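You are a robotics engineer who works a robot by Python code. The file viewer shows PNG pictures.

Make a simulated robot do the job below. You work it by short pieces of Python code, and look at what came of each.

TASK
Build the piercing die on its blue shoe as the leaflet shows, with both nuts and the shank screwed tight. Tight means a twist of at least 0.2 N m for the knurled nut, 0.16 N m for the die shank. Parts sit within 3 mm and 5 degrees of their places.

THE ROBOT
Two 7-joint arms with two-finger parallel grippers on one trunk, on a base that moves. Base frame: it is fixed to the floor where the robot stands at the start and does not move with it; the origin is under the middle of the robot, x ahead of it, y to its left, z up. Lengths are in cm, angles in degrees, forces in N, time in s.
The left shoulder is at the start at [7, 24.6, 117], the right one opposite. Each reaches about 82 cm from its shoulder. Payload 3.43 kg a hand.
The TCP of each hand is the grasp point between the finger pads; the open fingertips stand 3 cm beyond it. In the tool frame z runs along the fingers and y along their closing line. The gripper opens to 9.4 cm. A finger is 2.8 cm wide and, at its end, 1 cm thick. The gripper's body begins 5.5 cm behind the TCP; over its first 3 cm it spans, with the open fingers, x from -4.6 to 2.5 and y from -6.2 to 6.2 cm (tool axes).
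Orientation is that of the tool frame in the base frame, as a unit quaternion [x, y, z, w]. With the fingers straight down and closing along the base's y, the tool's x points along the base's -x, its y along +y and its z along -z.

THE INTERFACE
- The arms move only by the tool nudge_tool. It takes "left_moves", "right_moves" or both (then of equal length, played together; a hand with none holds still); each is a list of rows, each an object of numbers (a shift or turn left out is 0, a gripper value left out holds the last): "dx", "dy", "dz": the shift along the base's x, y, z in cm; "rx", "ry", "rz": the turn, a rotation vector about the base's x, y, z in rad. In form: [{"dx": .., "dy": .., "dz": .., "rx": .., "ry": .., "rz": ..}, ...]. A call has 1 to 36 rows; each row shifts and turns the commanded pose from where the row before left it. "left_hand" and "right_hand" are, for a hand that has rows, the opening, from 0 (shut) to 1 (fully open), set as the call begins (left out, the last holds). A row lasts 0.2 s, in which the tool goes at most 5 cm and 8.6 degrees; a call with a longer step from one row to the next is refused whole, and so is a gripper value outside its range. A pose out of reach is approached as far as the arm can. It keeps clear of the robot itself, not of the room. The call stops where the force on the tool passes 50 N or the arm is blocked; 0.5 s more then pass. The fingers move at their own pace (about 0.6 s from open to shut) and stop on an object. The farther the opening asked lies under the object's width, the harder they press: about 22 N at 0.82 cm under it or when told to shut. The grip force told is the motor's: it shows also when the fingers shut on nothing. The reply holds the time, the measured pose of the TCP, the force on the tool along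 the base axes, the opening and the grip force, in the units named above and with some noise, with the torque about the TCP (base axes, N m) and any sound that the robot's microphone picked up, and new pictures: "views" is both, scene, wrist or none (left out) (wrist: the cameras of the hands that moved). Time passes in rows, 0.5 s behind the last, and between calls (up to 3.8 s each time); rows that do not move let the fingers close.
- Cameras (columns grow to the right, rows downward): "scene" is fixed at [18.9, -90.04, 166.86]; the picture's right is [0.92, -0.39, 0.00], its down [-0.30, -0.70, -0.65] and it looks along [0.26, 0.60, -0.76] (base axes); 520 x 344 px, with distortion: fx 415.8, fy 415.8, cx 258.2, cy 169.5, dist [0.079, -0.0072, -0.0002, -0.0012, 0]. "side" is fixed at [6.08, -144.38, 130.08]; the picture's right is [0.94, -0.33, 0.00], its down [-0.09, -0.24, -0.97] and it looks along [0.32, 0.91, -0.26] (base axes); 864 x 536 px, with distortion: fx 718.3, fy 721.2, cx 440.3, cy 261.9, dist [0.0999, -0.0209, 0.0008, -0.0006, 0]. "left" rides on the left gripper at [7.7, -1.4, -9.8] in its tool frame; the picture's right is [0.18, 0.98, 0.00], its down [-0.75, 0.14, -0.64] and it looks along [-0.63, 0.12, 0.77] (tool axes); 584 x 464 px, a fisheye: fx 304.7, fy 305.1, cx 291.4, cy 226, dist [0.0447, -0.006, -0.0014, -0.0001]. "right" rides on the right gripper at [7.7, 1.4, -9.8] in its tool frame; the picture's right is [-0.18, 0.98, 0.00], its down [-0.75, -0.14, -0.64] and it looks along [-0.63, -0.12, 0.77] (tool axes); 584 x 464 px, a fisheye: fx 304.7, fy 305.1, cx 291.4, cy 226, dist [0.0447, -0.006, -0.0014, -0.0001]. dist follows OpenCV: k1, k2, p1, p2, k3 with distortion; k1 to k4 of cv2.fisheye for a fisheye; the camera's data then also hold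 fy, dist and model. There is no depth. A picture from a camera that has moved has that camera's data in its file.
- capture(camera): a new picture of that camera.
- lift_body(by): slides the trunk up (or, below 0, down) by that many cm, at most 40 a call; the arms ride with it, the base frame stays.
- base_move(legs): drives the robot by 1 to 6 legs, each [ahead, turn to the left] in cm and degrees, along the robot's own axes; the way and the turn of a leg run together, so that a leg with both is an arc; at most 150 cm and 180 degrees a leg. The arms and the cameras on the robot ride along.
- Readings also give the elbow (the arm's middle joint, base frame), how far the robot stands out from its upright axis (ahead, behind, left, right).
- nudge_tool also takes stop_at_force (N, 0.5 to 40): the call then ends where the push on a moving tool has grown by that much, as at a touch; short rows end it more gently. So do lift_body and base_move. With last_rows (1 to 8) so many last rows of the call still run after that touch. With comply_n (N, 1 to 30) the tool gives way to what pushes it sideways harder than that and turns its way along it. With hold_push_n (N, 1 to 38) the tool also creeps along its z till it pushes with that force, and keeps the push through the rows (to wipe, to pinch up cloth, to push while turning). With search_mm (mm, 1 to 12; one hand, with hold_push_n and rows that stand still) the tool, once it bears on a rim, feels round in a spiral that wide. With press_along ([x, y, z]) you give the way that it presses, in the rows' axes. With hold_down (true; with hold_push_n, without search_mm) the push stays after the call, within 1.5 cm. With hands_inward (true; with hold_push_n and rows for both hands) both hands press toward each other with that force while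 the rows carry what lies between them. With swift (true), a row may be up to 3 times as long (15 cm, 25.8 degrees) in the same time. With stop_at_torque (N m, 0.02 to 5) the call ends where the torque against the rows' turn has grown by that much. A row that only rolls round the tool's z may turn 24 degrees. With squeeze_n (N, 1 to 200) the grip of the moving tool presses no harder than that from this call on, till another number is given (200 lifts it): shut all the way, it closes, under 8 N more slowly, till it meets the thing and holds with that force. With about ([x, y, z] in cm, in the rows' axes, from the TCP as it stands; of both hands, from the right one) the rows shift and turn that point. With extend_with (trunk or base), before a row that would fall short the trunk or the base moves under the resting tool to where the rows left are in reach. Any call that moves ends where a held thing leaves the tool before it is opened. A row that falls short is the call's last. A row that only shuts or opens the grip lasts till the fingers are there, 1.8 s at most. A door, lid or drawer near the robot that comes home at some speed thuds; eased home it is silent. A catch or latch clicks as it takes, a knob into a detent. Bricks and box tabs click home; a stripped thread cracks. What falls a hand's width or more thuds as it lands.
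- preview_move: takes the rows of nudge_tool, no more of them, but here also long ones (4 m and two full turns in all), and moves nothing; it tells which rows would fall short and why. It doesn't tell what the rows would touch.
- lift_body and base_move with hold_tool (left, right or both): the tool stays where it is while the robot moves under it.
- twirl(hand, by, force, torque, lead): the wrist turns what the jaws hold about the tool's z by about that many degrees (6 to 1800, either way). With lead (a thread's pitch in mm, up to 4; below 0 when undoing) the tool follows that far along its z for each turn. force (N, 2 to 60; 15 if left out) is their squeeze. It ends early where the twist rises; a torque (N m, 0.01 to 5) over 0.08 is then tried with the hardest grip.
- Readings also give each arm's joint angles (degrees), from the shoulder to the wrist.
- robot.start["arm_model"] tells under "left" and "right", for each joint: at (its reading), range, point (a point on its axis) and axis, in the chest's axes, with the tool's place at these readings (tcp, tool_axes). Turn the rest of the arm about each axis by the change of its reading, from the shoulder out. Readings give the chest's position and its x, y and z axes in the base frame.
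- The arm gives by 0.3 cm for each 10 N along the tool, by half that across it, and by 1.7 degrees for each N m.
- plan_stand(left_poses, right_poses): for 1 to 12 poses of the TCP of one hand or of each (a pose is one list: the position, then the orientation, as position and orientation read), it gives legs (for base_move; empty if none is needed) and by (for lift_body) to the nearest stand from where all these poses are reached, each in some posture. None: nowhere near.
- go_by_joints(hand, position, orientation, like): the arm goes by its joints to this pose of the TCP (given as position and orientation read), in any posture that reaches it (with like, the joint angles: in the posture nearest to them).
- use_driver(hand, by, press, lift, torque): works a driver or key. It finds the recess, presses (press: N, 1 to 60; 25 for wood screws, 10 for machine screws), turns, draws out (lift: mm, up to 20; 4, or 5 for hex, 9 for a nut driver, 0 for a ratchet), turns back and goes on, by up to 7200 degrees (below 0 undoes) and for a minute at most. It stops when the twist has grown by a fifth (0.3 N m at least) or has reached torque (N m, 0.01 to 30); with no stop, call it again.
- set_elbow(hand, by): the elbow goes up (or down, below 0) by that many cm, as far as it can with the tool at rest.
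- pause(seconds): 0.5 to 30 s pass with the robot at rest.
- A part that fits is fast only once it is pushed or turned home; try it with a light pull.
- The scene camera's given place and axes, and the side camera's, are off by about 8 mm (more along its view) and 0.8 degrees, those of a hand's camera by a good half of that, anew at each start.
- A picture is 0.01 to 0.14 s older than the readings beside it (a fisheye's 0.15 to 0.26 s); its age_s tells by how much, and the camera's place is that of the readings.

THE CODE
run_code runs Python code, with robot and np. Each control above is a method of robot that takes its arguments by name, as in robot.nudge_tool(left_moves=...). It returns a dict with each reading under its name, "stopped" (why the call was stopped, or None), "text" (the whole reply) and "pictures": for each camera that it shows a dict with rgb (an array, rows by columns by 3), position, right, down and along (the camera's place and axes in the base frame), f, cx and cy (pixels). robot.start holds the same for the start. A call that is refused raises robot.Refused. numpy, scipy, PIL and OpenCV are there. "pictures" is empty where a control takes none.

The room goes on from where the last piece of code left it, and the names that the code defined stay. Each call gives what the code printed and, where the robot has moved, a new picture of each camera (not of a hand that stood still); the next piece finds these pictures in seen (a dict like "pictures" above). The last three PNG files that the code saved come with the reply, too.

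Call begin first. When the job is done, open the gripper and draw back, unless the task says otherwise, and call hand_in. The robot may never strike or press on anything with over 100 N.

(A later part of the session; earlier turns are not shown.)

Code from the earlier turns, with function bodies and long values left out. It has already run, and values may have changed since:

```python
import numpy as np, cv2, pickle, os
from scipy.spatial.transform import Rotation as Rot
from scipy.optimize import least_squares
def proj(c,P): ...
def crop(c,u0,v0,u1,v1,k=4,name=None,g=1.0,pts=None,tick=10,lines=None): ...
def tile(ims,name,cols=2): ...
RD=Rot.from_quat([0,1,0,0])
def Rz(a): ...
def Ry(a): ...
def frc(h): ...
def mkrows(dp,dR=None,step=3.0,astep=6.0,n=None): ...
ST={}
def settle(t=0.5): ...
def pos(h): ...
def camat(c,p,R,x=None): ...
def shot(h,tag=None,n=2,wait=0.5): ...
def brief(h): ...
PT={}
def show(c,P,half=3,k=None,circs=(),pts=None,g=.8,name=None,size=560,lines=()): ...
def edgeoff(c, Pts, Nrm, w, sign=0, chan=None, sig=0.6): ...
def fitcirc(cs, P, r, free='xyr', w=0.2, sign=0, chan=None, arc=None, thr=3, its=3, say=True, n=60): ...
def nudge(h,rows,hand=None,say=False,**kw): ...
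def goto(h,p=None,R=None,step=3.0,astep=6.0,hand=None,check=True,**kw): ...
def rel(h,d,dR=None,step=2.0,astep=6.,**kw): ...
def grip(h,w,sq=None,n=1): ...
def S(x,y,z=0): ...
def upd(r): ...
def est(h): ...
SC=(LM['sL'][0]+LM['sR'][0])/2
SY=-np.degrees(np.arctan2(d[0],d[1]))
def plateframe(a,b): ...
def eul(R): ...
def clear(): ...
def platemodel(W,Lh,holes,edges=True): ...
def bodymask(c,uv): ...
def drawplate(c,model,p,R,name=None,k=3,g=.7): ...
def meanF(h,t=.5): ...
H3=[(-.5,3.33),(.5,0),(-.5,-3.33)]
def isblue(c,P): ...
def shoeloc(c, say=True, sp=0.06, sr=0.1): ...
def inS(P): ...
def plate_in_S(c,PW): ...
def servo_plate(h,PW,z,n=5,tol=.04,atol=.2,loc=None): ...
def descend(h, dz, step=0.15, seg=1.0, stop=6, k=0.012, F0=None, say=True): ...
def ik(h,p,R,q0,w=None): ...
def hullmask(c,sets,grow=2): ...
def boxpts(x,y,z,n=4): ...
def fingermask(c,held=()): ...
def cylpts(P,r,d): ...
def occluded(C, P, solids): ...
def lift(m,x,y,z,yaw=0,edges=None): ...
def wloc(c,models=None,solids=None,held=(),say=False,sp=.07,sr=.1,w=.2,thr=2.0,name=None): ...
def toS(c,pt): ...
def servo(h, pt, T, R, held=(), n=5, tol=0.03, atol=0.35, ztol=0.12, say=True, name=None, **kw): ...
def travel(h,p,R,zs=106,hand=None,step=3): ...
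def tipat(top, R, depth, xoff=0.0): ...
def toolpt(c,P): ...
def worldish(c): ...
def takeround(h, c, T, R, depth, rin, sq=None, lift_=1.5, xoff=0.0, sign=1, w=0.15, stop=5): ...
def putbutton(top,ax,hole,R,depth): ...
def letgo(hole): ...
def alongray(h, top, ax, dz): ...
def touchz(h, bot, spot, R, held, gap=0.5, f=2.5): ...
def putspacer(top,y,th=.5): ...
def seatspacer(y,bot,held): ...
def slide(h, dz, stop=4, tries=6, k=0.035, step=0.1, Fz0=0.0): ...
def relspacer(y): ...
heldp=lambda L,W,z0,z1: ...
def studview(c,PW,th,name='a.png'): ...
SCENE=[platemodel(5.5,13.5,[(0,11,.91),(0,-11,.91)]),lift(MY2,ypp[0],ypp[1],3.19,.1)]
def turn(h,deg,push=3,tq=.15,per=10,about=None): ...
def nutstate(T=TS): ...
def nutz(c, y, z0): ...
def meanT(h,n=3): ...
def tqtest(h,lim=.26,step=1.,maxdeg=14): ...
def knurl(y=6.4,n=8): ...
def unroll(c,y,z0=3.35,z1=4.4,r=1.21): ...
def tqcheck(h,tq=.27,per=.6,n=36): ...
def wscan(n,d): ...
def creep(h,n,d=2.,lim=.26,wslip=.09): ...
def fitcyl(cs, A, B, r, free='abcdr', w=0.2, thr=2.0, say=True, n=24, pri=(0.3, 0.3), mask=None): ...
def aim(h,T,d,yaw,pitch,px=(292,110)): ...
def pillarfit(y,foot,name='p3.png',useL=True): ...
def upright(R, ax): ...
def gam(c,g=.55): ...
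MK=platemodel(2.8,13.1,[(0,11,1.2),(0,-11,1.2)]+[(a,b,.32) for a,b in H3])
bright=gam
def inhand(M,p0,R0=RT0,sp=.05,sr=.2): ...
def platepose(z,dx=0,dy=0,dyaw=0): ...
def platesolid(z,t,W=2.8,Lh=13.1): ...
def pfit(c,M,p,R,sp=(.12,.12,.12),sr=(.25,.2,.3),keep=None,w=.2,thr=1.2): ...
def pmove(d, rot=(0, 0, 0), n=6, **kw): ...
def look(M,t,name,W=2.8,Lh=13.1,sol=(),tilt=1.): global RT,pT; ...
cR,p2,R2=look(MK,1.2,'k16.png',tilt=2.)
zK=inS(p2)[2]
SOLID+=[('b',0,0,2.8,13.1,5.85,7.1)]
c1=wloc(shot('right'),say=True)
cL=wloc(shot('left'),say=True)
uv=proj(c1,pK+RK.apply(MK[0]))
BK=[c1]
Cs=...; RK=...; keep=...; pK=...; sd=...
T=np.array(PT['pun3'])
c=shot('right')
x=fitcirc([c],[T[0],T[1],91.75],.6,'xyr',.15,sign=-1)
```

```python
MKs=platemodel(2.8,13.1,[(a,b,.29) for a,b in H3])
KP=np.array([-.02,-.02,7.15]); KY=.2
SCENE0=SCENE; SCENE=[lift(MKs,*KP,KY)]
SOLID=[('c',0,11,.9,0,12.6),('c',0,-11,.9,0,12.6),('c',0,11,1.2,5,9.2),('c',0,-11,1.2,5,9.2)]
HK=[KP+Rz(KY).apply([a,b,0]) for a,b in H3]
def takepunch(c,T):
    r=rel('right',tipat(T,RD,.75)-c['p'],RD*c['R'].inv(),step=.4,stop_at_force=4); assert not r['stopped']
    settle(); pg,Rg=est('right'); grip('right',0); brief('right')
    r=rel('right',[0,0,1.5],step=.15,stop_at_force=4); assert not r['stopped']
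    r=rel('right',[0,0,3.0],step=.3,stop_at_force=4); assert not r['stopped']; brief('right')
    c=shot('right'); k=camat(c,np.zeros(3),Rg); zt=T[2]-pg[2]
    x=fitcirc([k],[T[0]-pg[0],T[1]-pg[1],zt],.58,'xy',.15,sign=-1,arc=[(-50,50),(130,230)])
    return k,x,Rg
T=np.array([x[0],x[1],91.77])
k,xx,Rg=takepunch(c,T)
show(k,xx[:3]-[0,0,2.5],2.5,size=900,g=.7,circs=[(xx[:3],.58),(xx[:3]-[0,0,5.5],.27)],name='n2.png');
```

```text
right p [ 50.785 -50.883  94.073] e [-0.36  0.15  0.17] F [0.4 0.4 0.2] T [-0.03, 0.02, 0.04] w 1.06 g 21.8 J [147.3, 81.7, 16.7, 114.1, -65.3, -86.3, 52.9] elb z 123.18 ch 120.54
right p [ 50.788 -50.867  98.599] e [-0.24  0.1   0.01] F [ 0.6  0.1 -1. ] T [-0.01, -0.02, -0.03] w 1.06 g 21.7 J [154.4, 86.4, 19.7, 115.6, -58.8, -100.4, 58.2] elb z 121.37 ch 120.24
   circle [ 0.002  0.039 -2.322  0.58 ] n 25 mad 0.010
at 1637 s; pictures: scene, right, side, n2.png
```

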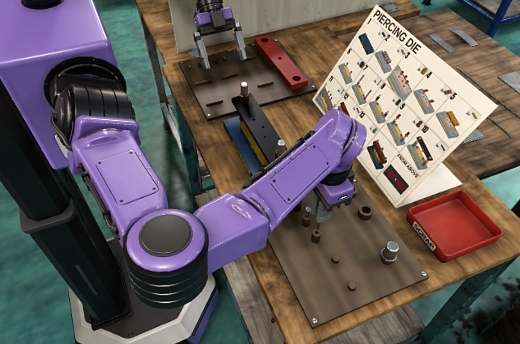

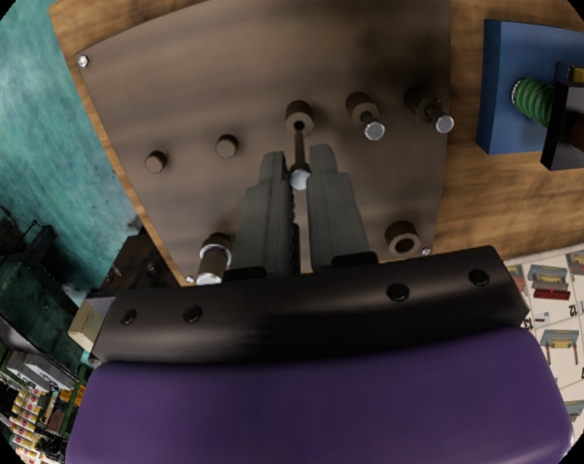

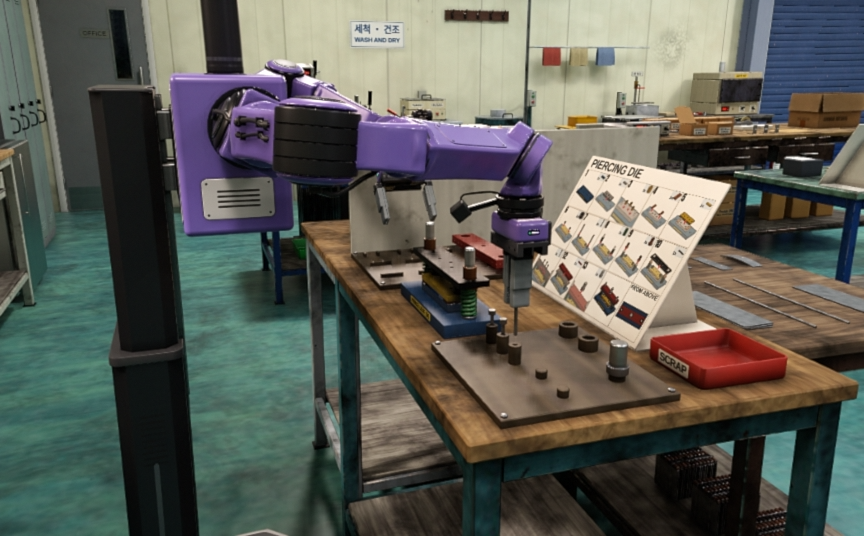

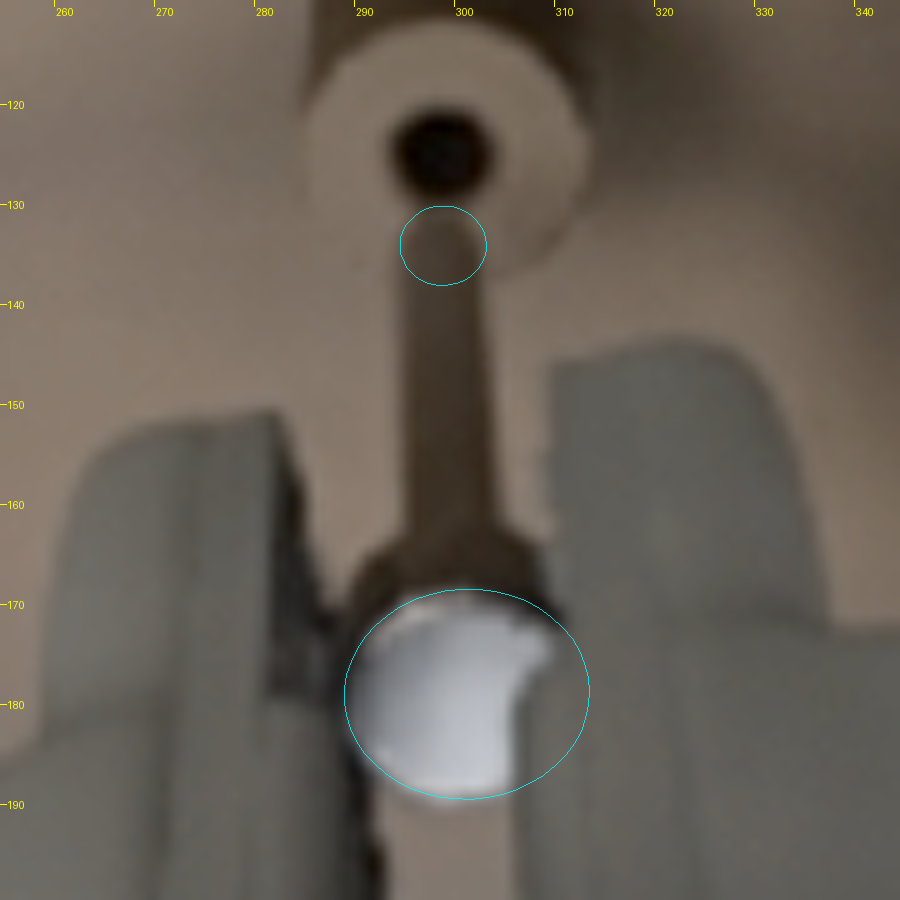

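```python
goto('left',[45,-2,100],Rz(280)*Ry(-40)*RD); brief('left'); print(clear())
top=Rg.inv().apply(xx[:3]); top[1]=.01; axs=Rg.inv().apply([0,0,-1]); axs[1]=0; tip=top+axs*5.5; print(top,tip)
heldP=[cylpts([0,0,2.2],.7,[0,0,.7]),cylpts([0,0,2.5],.38,[0,0,5.5])]
Rp=upright(Rz(SY)*RD,axs)
travel('right',S(*(HK[0]+[0,0,1.2]))-Rp.apply(tip),Rp,zs=110); brief('right')
def punchfit(top,tip,H,name):
    cR=wloc(bright(shot('right')),held=heldP,say=True,thr=1.5); cL=wloc(bright(shot('left',wait=0)),say=True,thr=1.5,models=SCENE+SCENE0[:1],solids=SOLID+[('b',0,0,2.8,13.1,5.85,7.1),('b',0,0,2.8,7.7,0,3.2),('c',0,11,1.45,0,5.5),('c',0,-11,1.45,0,5.5)])
    u=(tip-top)/np.linalg.norm(tip-top); W=lambda q:cR['p']+cR['R'].apply(q)
    A=W(tip-u*.5); B=W(top+u*1.7)
    a,b,r_=fitcyl([cR,cL],A,B,.27,w=.16,n=30,thr=1.5,pri=(.15,.1))
    d=(a-b)/np.linalg.norm(a-b); F=a+d*.5
    print('   tip',inS(F)-H,'tilt',np.degrees(d[:2]),'tool',toolpt(cR,F))
    cs=[(F,.27),(S(*H),.3),(F-d*5.0,.58)]
    tile([show(cL,F+[0,0,2],3.5,size=800,g=1.,circs=cs).rotate(180),show(cR,F+[0,0,1],2,size=800,g=1.,circs=cs)],name,2)
    return toolpt(cR,F),cR['R'].inv().apply(d),cR,cL
t2,d2,cR,cL=punchfit(top,tip,HK[0],'n3.png')
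```

```text
left p [45.008 -2.062 99.913] e [ -0.2  -40.2  -79.89] F [ 0.8 -0.1 -0.1] T [0.0, 0.0, 0.03] w 9.41 g 0.0 J [124.0, 57.3, 41.7, 138.0, 91.7, 28.9, 157.9] elb z 128.87 ch 121.02
13.8
[0.001 0.01  2.322] [0.007 0.01  7.822]
right p [ 49.893 -18.622 103.737] e [ 0.26 -0.23 -0.45] F [-0.2 -0.3  0.9] T [0.03, 0.03, -0.01] w 1.06 g 21.9 J [129.4, 30.0, 53.6, 118.3, -43.6, -75.0, 93.0] elb z 136.58 ch 120.97
   wloc n 198 mad px 0.19 corr [-0.154  0.001 -0.076 -0.032 -1.254 -0.217] sd [0.027 0.017 0.014]
   wloc n 305 mad px 0.21 corr [ 0.127 -0.19   0.044  0.219 -0.136  0.159] sd [0.015 0.011 0.012]
   cyl [ 49.902 -18.561  96.339] [ 49.914 -18.607  99.638] r 0.265 n 114 mad 0.015
   tip [0.001 0.057 1.114] tilt [-0.199  0.795] tool [0.07  0.016 7.821]
at 1646 s; pictures: scene, right, left, side, n3.png
```

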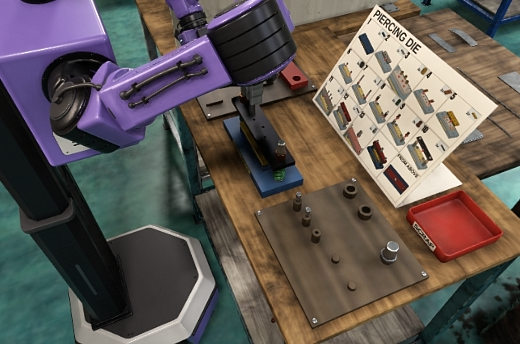

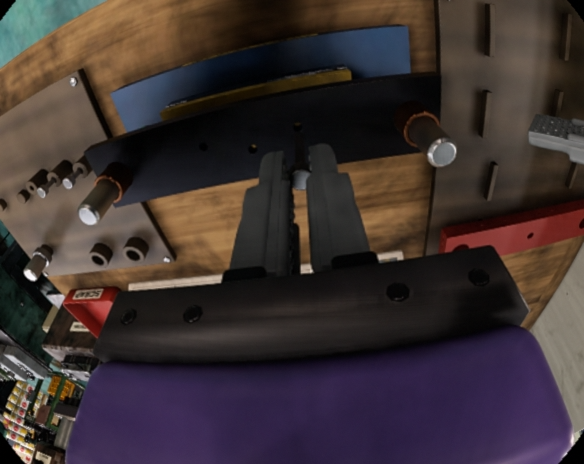

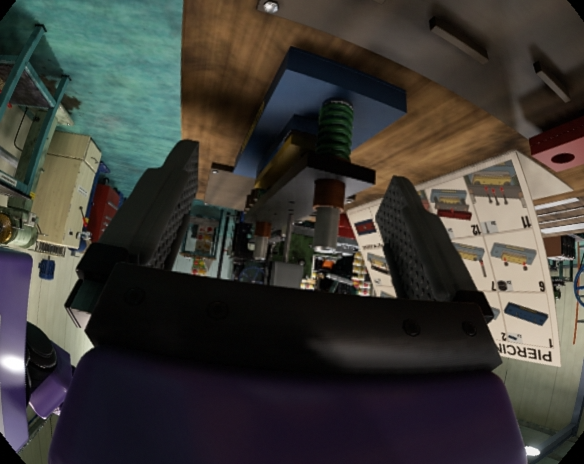

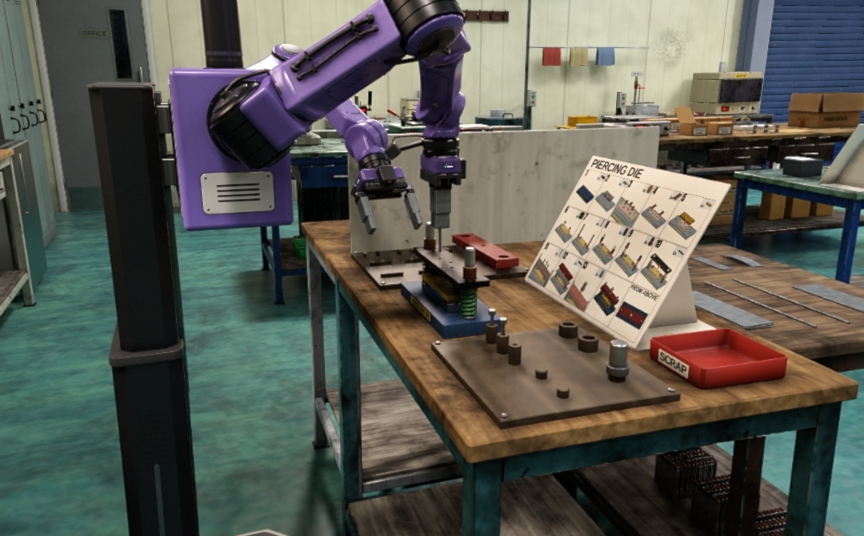

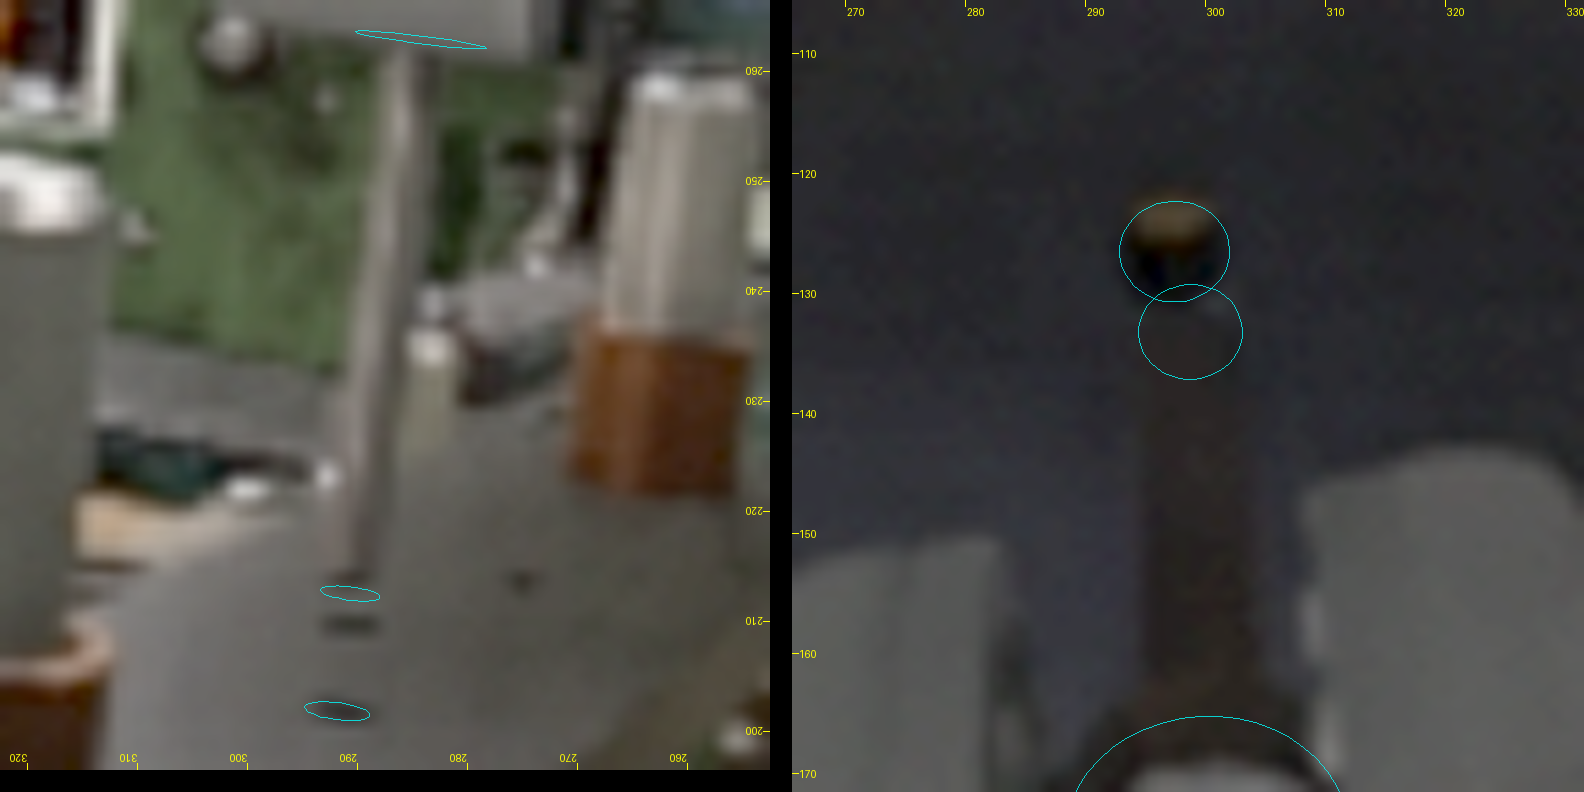

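```python
open('lib14.py','w').write('''
def shotn(h,n=4,g=.55):
    c=shot(h); im=c['rgb'].astype(np.float32)
    for i in range(n-1): im+=robot.capture(camera=h)['pictures'][h]['rgb']
    c=dict(c); c['rgb']=(255*(im/n/255.)**g).astype(np.uint8); return c
def boxmodel(Cs,p,yaw,W,Lh,t,holes=(),both=False):
    # outline edges of a level plate as seen from Cs (shoe frame)
    P,N,g=lift(platemodel(W,Lh,list(holes)),*p,yaw); face=(np.sum((Cs-P)*N,1)>0)&(g<0)
    P2=P.copy(); P2[face,2]-=t
    if both: return P,N,g
    return P2,N,g
def wloc2(c,models,solids,held=(),say=False,sp=.09,sr=.1,w=.2,thr=1.5,name=None):
    P,N,g=[np.concatenate([m[i] for m in models]) for i in range(3)]
    Cs=inS(c['position']); ok=~occluded(Cs,P+N*np.where(g<0,.2,0)[:,None],solids)
    Pw=SC+Rz(SY).apply(P); Nw=Rz(SY).apply(N); uv=proj(c,Pw); H,W=c['rgb'].shape[:2]
    ok&=(uv[:,0]>4)&(uv[:,0]<W-5)&(uv[:,1]>4)&(uv[:,1]<H-5)&bodymask(c,uv)&(np.hypot(uv[:,0]-291,uv[:,1]-226)<300)
    fm=fingermask(c,held); ui=np.clip(np.round(uv).astype(int),0,[W-1,H-1]); ok&=fm[ui[:,1],ui[:,0]]==0
    Pw,Nw,g=Pw[ok],Nw[ok],g[ok]; x=np.zeros(8); Tw=np.cross([0,0,1],Nw)
    cam=lambda x:camat(c,c['p']+x[:3],Rot.from_rotvec(np.radians(x[3:6]))*c['R'])
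    for it in range(3):
        cc=cam(x); off,s=edgeoff(cc,Pw,Nw,w*(1,.7,.55)[it]); m=s>thr; u=proj(cc,(Pw+Nw*off[:,None])[m])
        wt=np.where(g[m]>=0,.6,np.where(g[m]==-2,.5,.3))
        def f(x):
            k=cam(x); Q=Pw[m]+Nw[m]*np.where(g[m]>=0,x[6],x[7])[:,None]; a=proj(k,Q); t=proj(k,Q+Tw[m]*.02)-a; t/=np.linalg.norm(t,axis=1)[:,None]
            e=((u-a)[:,0]*t[:,1]-(u-a)[:,1]*t[:,0])/.4
            return np.r_[np.sign(e)*np.sqrt(np.log1p(e*e))*wt,x[:3]/sp,x[3:6]/sr,x[6:]/.02]
        o=least_squares(f,x+1e-4); x=o.x
    cc=cam(x); sd=np.sqrt(np.diag(np.linalg.inv(o.jac.T@o.jac)))
    cc['fit']=(int(m.sum()),np.median(np.abs(o.fun[:-8]/wt))*.4,x[:6],sd[:6])
    if say: print('   wloc2 n',m.sum(),'holes',(g[m]>=0).sum(),'mad px %.2f'%cc['fit'][1],'corr',x[:6],'bias',x[6:],'sd',sd[:3])
    if name: crop(cc,40,0,544,260,3.3,name,1.,proj(cc,Pw[m]),0)
    return cc
''')
exec(open('lib14.py').read())
SOLK=[('c',0,11,.9,0,12.6),('c',0,-11,.9,0,12.6),('c',0,11,1.2,5,9.2),('c',0,-11,1.2,5,9.2)]
def kloc(c,held=(),shoe=False,**kw):
    Cs=inS(c['position']); ms=[boxmodel(Cs,KP,KY,2.8,13.1,1.22,[(a,b,.28) for a,b in H3])]
    return wloc2(c,ms,SOLK,held=held,**kw)
cR=kloc(shotn('right'),held=heldP,say=True,name='n4.png'); print(toS(cR,tip)-HK[0],eul(cR['R']))
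cL=kloc(shotn('left'),say=True,name='n5.png')
```

```text
wloc2 n 201 holes 47 mad px 0.24 corr [ 0.047  0.021 -0.094 -0.003 -0.023 -0.005] bias [ 0.009 -0.022] sd [0.024 0.021 0.034]
[0.084 0.039 1.11 ] [ 0.31 -0.25 -0.52]
   wloc2 n 157 holes 42 mad px 0.18 corr [ 0.142  0.019  0.022  0.031 -0.017  0.028] bias [-0.006  0.005] sd [0.039 0.07  0.037]
at 1647 s; pictures: scene, side, n4.png, n5.png
```

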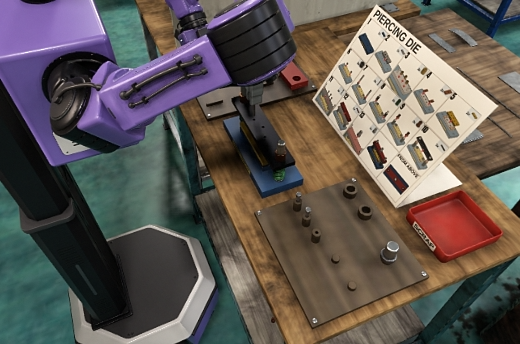

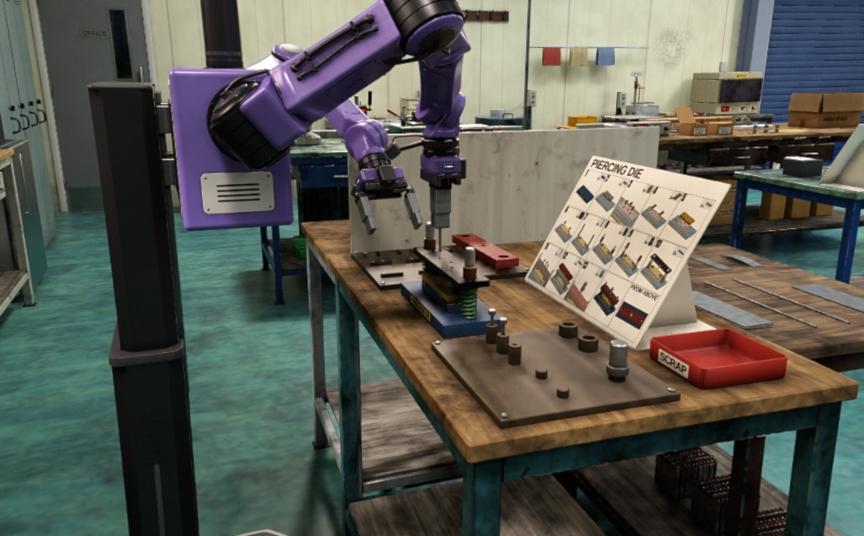

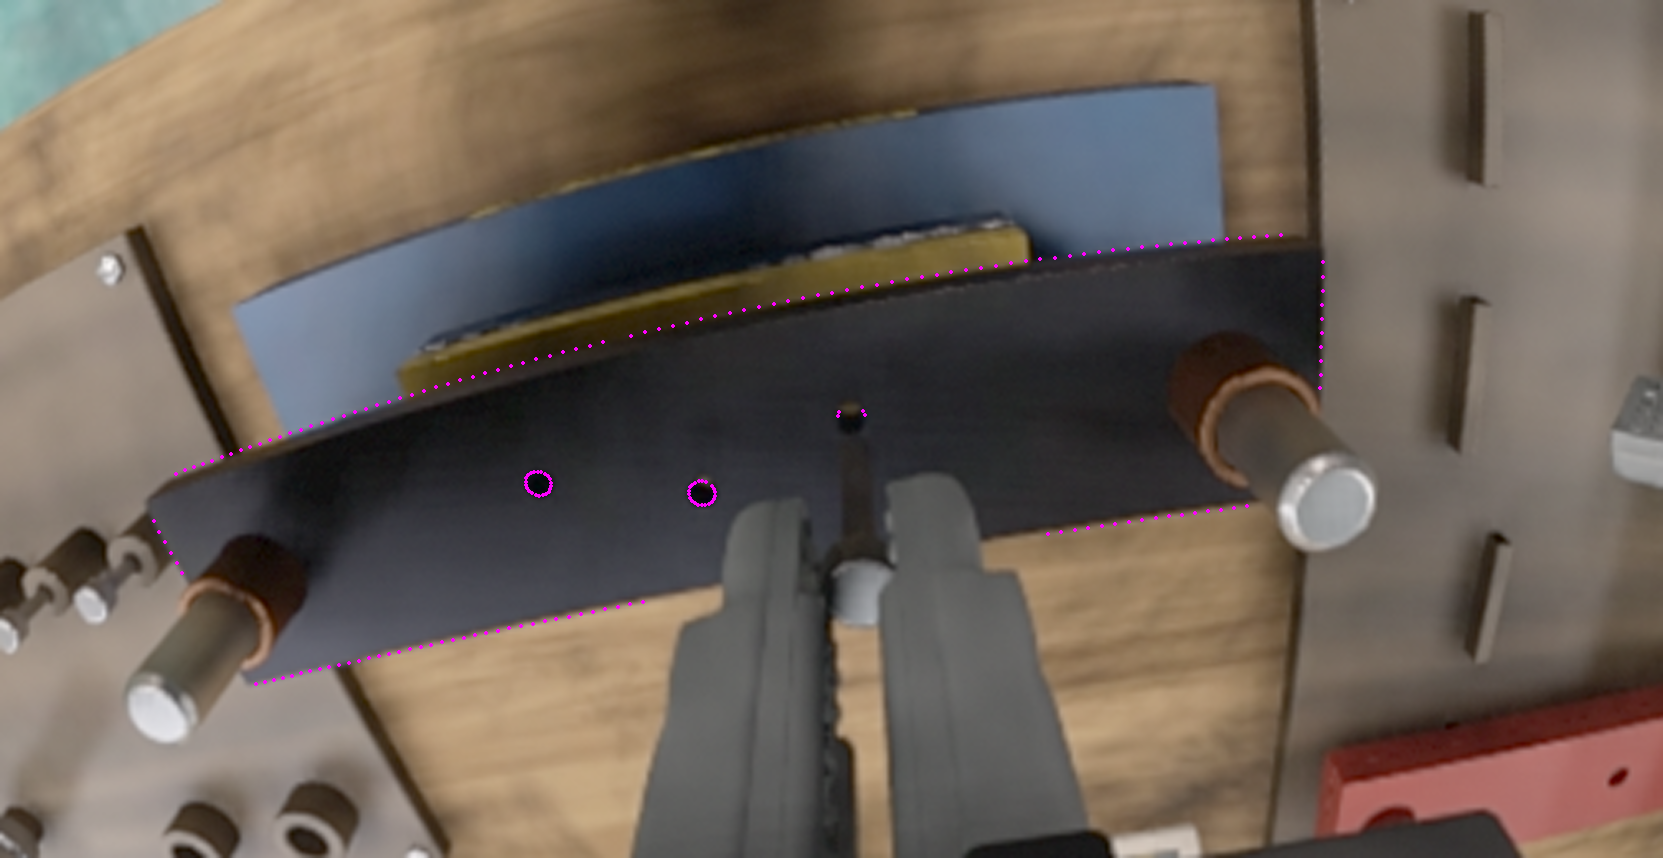

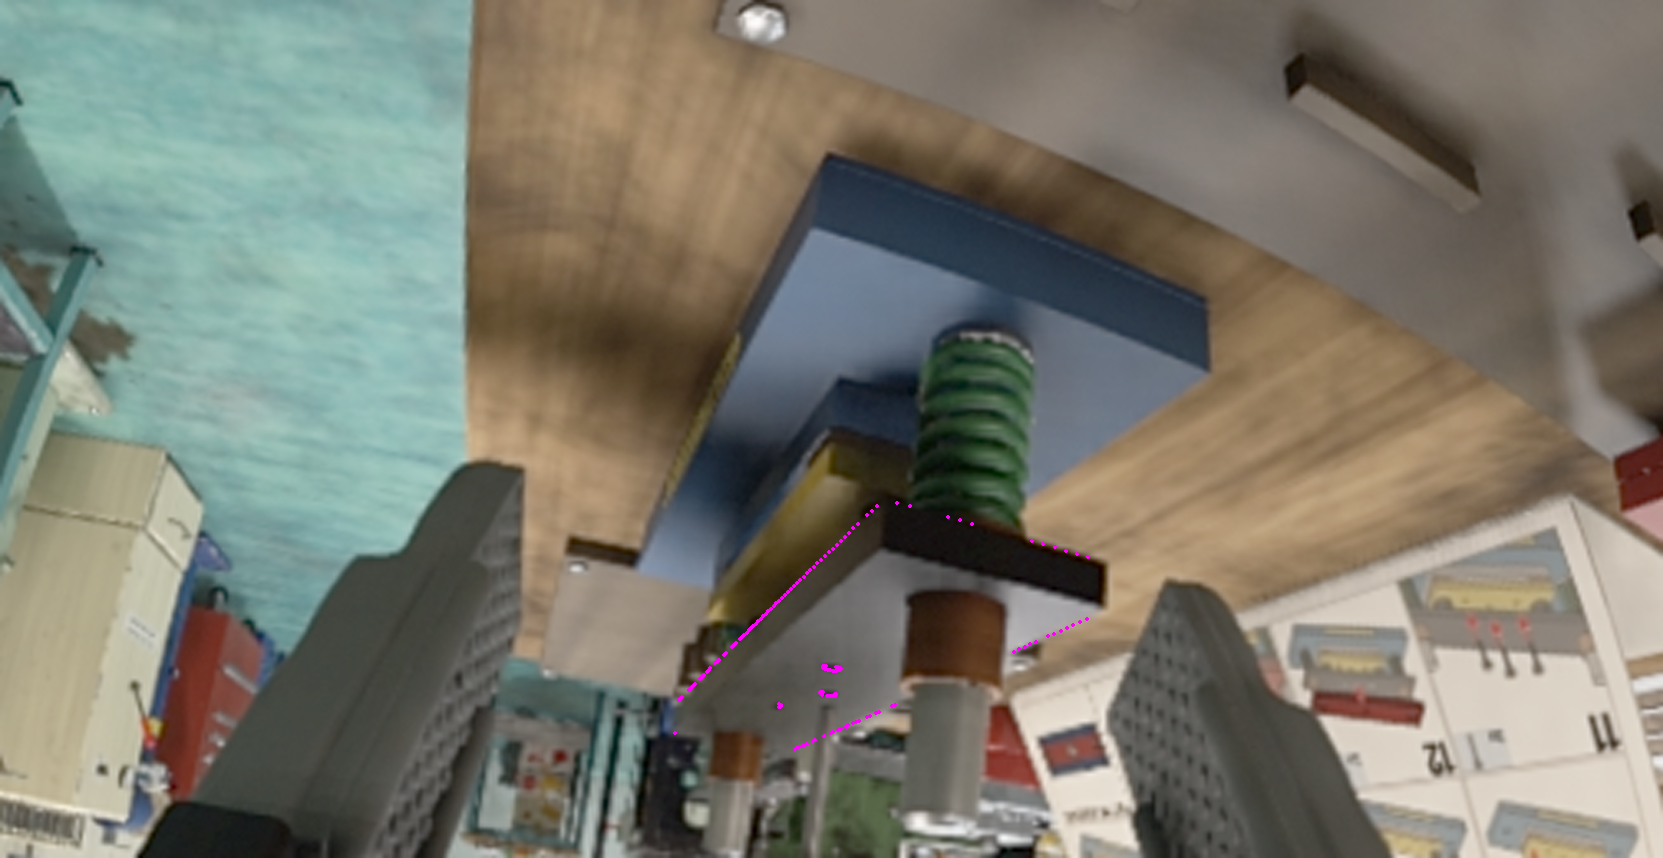

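```python
def punchfit(top,tip,H,name):
    cR=kloc(shotn('right'),held=heldP); cL=kloc(shotn('left',3))
    u=(tip-top)/np.linalg.norm(tip-top); W=lambda q:cR['p']+cR['R'].apply(q)
    A=W(tip-u*.4); B=W(top+u*1.7)
    a,b,r_=fitcyl([cR,cL],A,B,.27,w=.16,n=30,thr=1.2,pri=(.15,.06),say=False)
    d=(a-b)/np.linalg.norm(a-b); F=a+d*.4
    print('   tip',inS(F)-H,'tilt',np.degrees(d[:2]),'tool',toolpt(cR,F),'head',toolpt(cR,F-d*5.5),'r %.3f'%r_,'| by hand',toS(cR,tip)-H,'corr',cR['fit'][2][:3])
    cs=[(F,.27),(S(*H),.3),(F-d*5.0,.58)]
    tile([show(cL,F+[0,0,1.5],3,size=800,g=1.,circs=cs).rotate(180),show(cR,F+[0,0,1],2,size=800,g=.8,circs=cs)],name,2)
    return toolpt(cR,F),cR['R'].inv().apply(d),cR,cL
t2,d2,cR,cL=punchfit(top,tip,HK[0],'n6.png')
F=cR['p']+cR['R'].apply(t2); e=inS(F)-HK[0]
rel('right',[-e[0],-e[1],0],step=.5); rel('right',[0,0,-e[2]+.35],step=.2,stop_at_force=2)
t3,d3,cR,cL=punchfit(top,t2,HK[0],'n7.png')
```

```text
tip [0.091 0.041 1.119] tilt [1.257 0.338] tool [-0.005  0.012  7.822] head [0.091 0.007 2.323] r 0.275 | by hand [0.078 0.039 1.119] corr [ 0.042  0.022 -0.085]
   tip [ 0.019 -0.045  0.403] tilt [0.056 0.394] tool [ 0.017 -0.008  7.822] head [-0.006 -0.018  2.322] r 0.253 | by hand [ 0.042 -0.025  0.403] corr [ 0.052  0.017 -0.07 ]
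at 1651 s; pictures: scene, right, side, n6.png, n7.png
```

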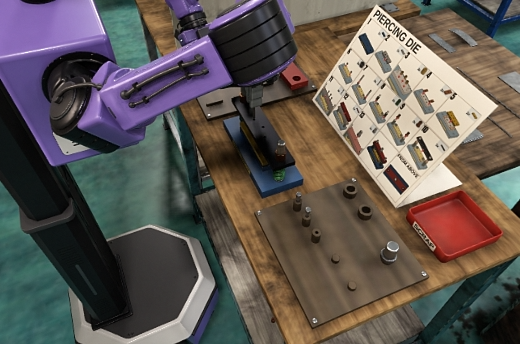

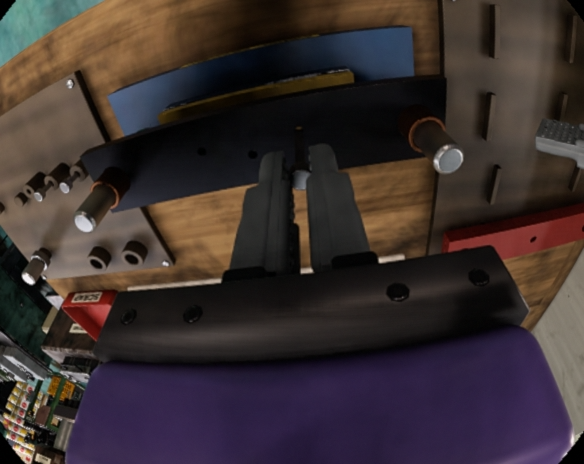

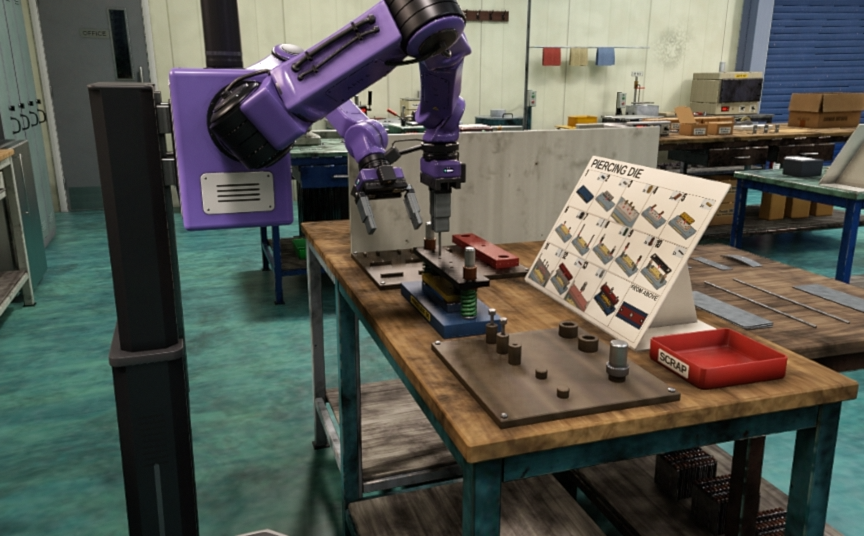

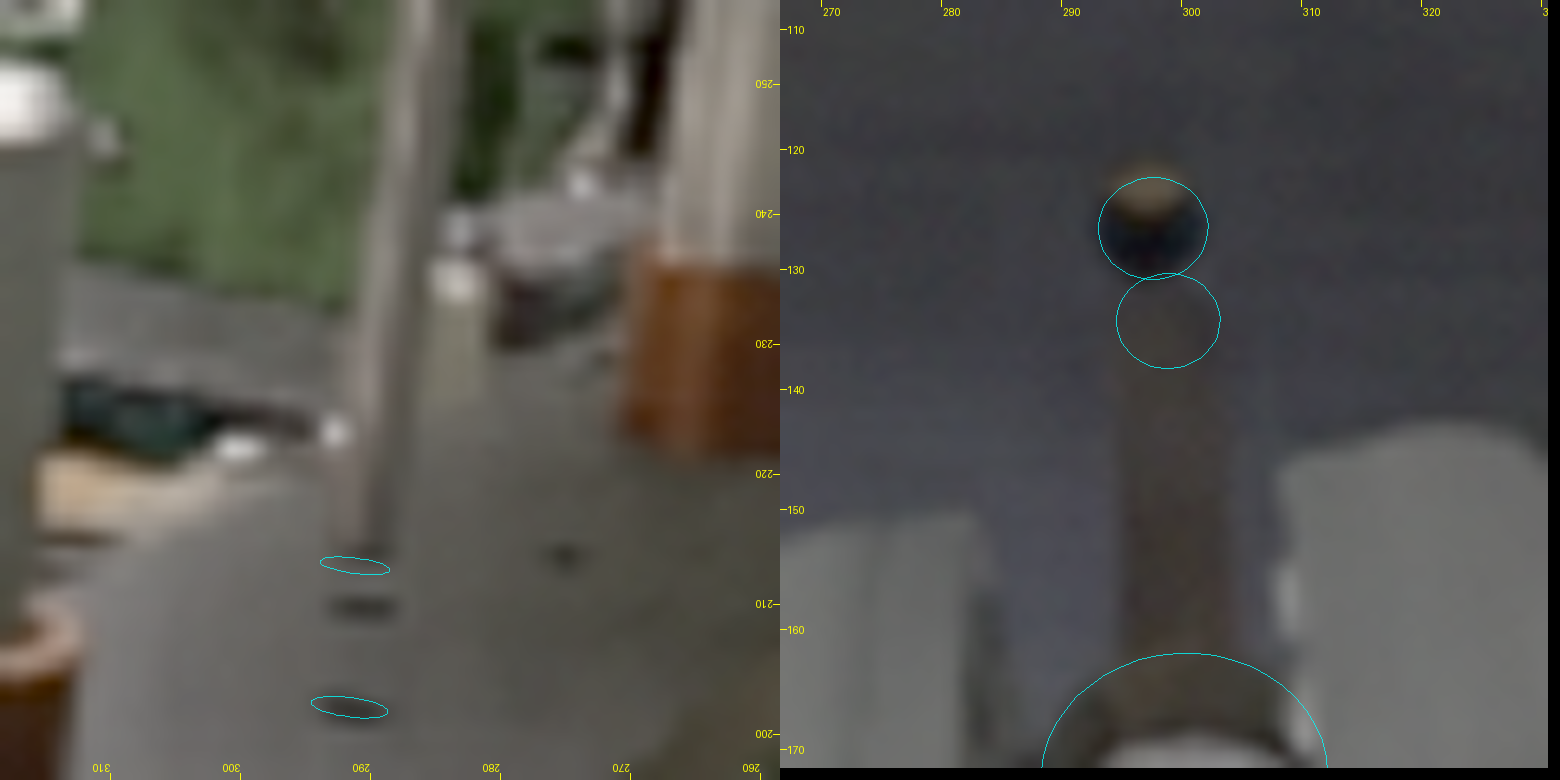

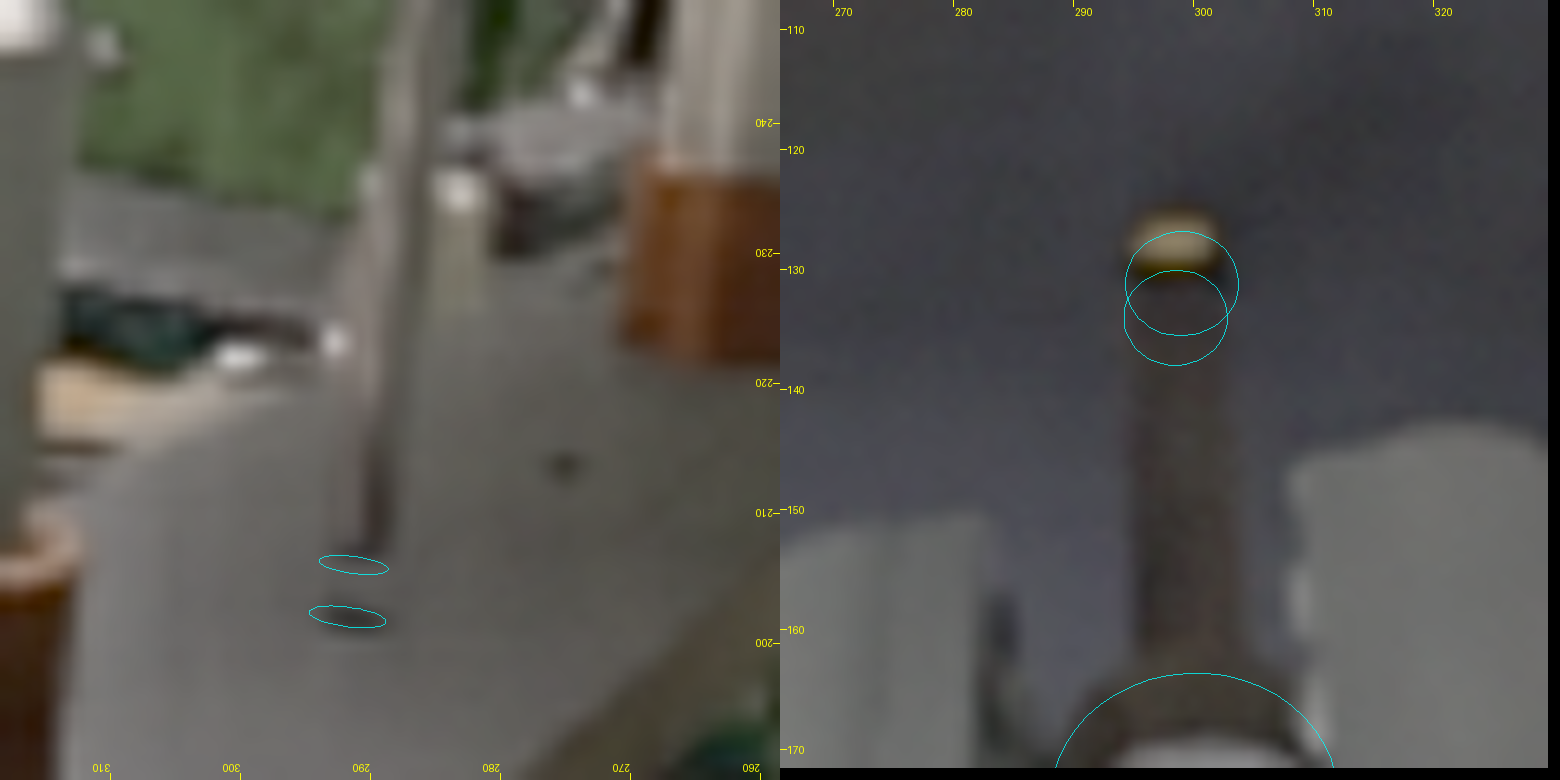

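```python
tip=np.array([.01,.005,7.82])
nudge('right',mkrows([0,0,.3],None,.3)+mkrows([-.06,.01,0],n=1)+mkrows([0,0,-.3],None,.15))
z0=pos('right')[2]
r=rel('right',[0,0,-1.2],step=.06,stop_at_force=2); brief('right')
cR=kloc(shotn('right'),held=heldP); print(toS(cR,tip)-HK[0])
```

```text
right p [ 49.862 -18.719 101.826] e [ 0.26 -0.25 -0.59] F [ 0.  -0.4  0. ] T [0.02, -0.01, 0.03] w 1.06 g 21.9 J [127.1, 29.7, 52.7, 118.5, -47.1, -72.9, 93.6] elb z 135.49 ch 120.95
[ 0.033 -0.043 -0.782]
at 1657 s; pictures: scene, right, side
```

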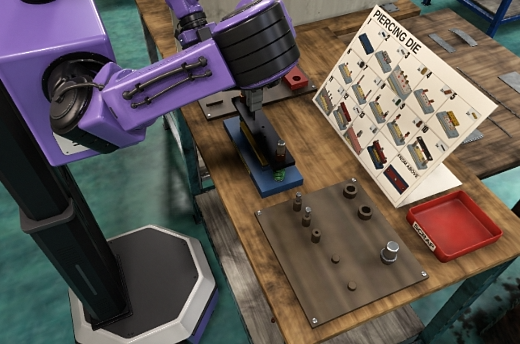

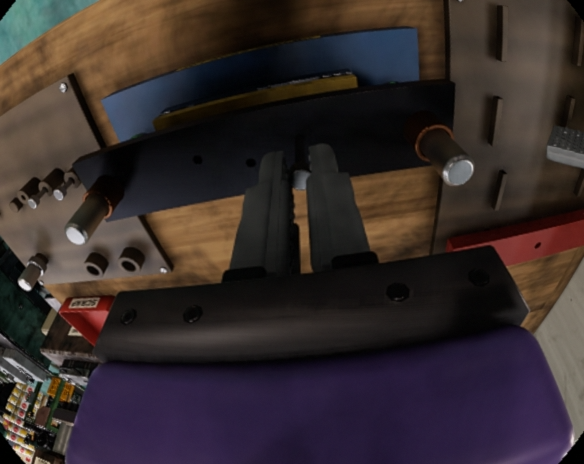

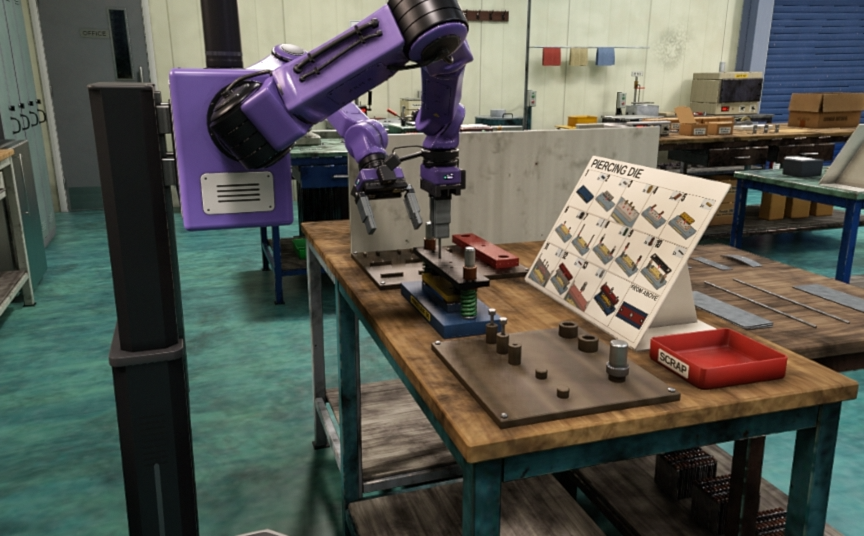

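```python
r=descend('right',2.8,step=.15,seg=1.4,stop=3,k=.02)
cR=kloc(shotn('right'),held=heldP); e=toS(cR,tip)-HK[0]; print(e)
assert not r['stopped']
r=rel('right',[0,0,-(4.72+e[2])],step=.06,stop_at_force=2.5); brief('right')
cR=kloc(shotn('right'),held=heldP); e=toS(cR,tip)-HK[0]; print(e)
cL=kloc(shotn('left',3)); show(cL,S(*HK[0])+[0,0,-1],4,size=800,g=1.).rotate(180).save('n8.png')
```

```text
z 100.46 F [-0.3  0.4  0. ] T [0.0, -0.02, 0.01]
   z 99.01 F [1.3 0.4 0.2] T [0.03, -0.03, -0.03]
[ 0.026 -0.048 -3.599]
   >> stopped in row 19 (right hand): the force on the tool changed by as much as was asked; the commanded pose now lies on the row's line, as far along as the tool got
right p [ 49.793 -18.659  98.005] e [ 0.3  -0.22 -0.45] F [ 0.9 -0.3 -1.1] T [0.03, -0.02, -0.03] w 1.06 g 21.8 J [122.6, 28.0, 50.5, 118.1, -53.8, -68.1, 94.4] elb z 133.88 ch 121.0
[ 0.038 -0.009 -4.58 ]
at 1668 s; pictures: scene, right, side, n8.png
```

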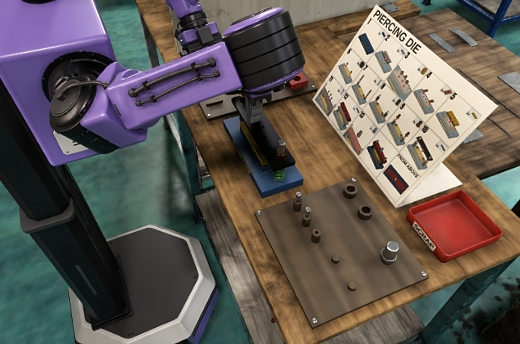

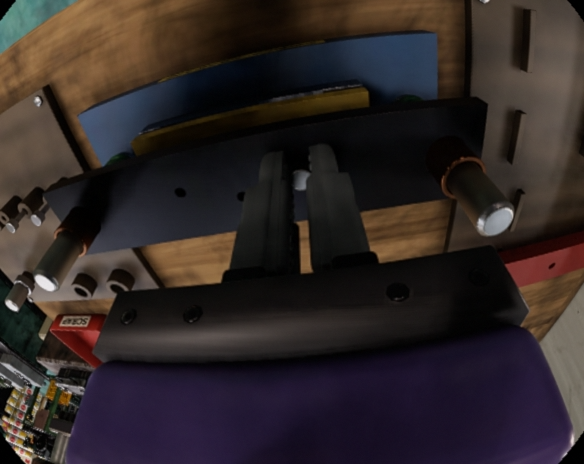

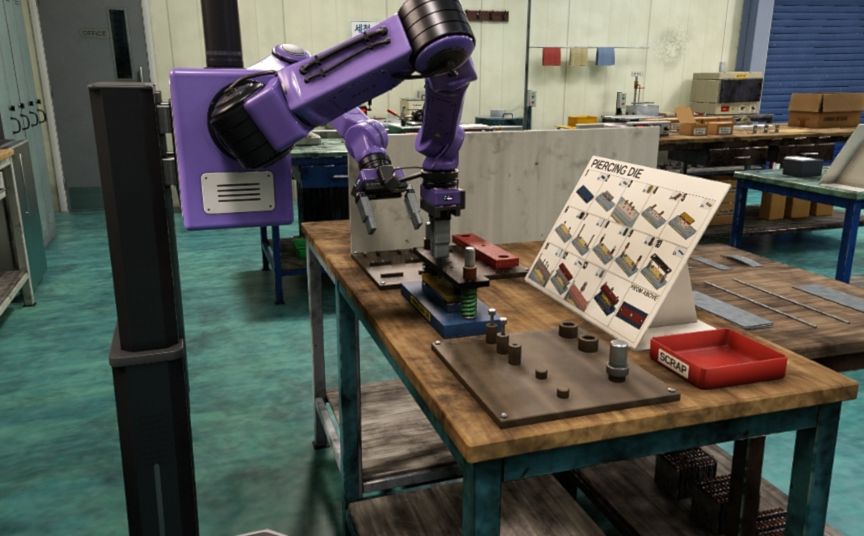

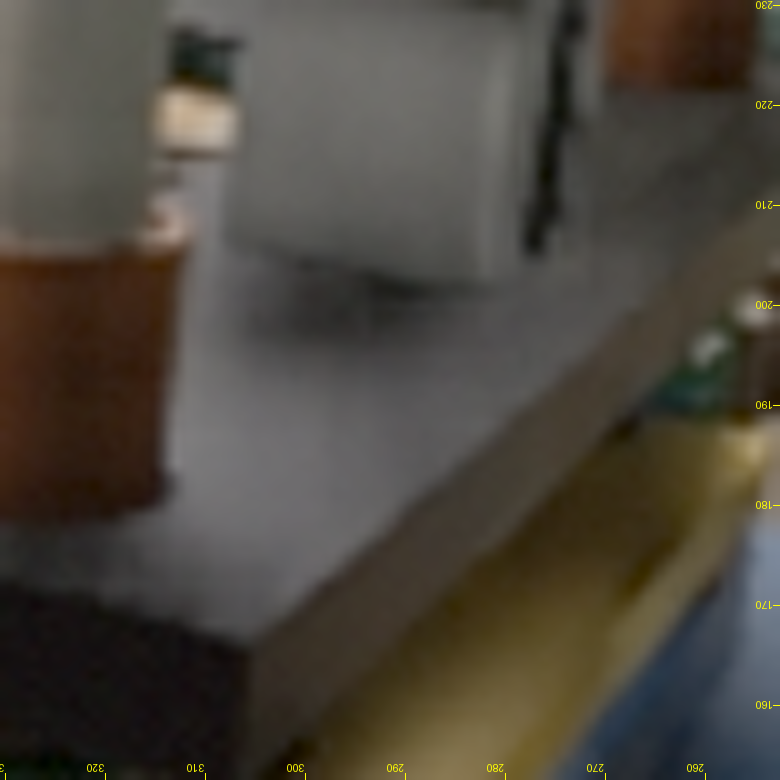

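```python
grip('right',2.2); r=rel('right',[0,0,3],step=.5,stop_at_force=4); brief('right')
def headcheck(i,name):
    H=HK[i]; cR=kloc(shotn('right')); cL=kloc(shotn('left',3))
    x=fitcirc([cR],S(*H)+[0,0,.55],.58,'xy',.25,sign=-1,say=False); print('   head',inS(x[:3])-H)
    cs=[(S(*H)+[0,0,.5],.58),(S(*H),.58)]
    tile([show(cL,S(*H),2.5,size=700,g=1.,circs=cs).rotate(180),show(cR,S(*H),2,size=700,g=.9,circs=cs)],name,2)
headcheck(0,'n9.png')
```

```text
right p [ 49.773 -18.639 101.018] e [ 0.26  0.19 -0.55] F [0.  0.7 0.8] T [0.01, 0.02, -0.03] w 2.16 g 0.0 J [126.6, 28.8, 51.7, 118.3, -47.7, -71.3, 93.1] elb z 135.32 ch 121.0
   head [ 0.114 -0.017  0.55 ]
at 1671 s; pictures: scene, right, side, n9.png
```

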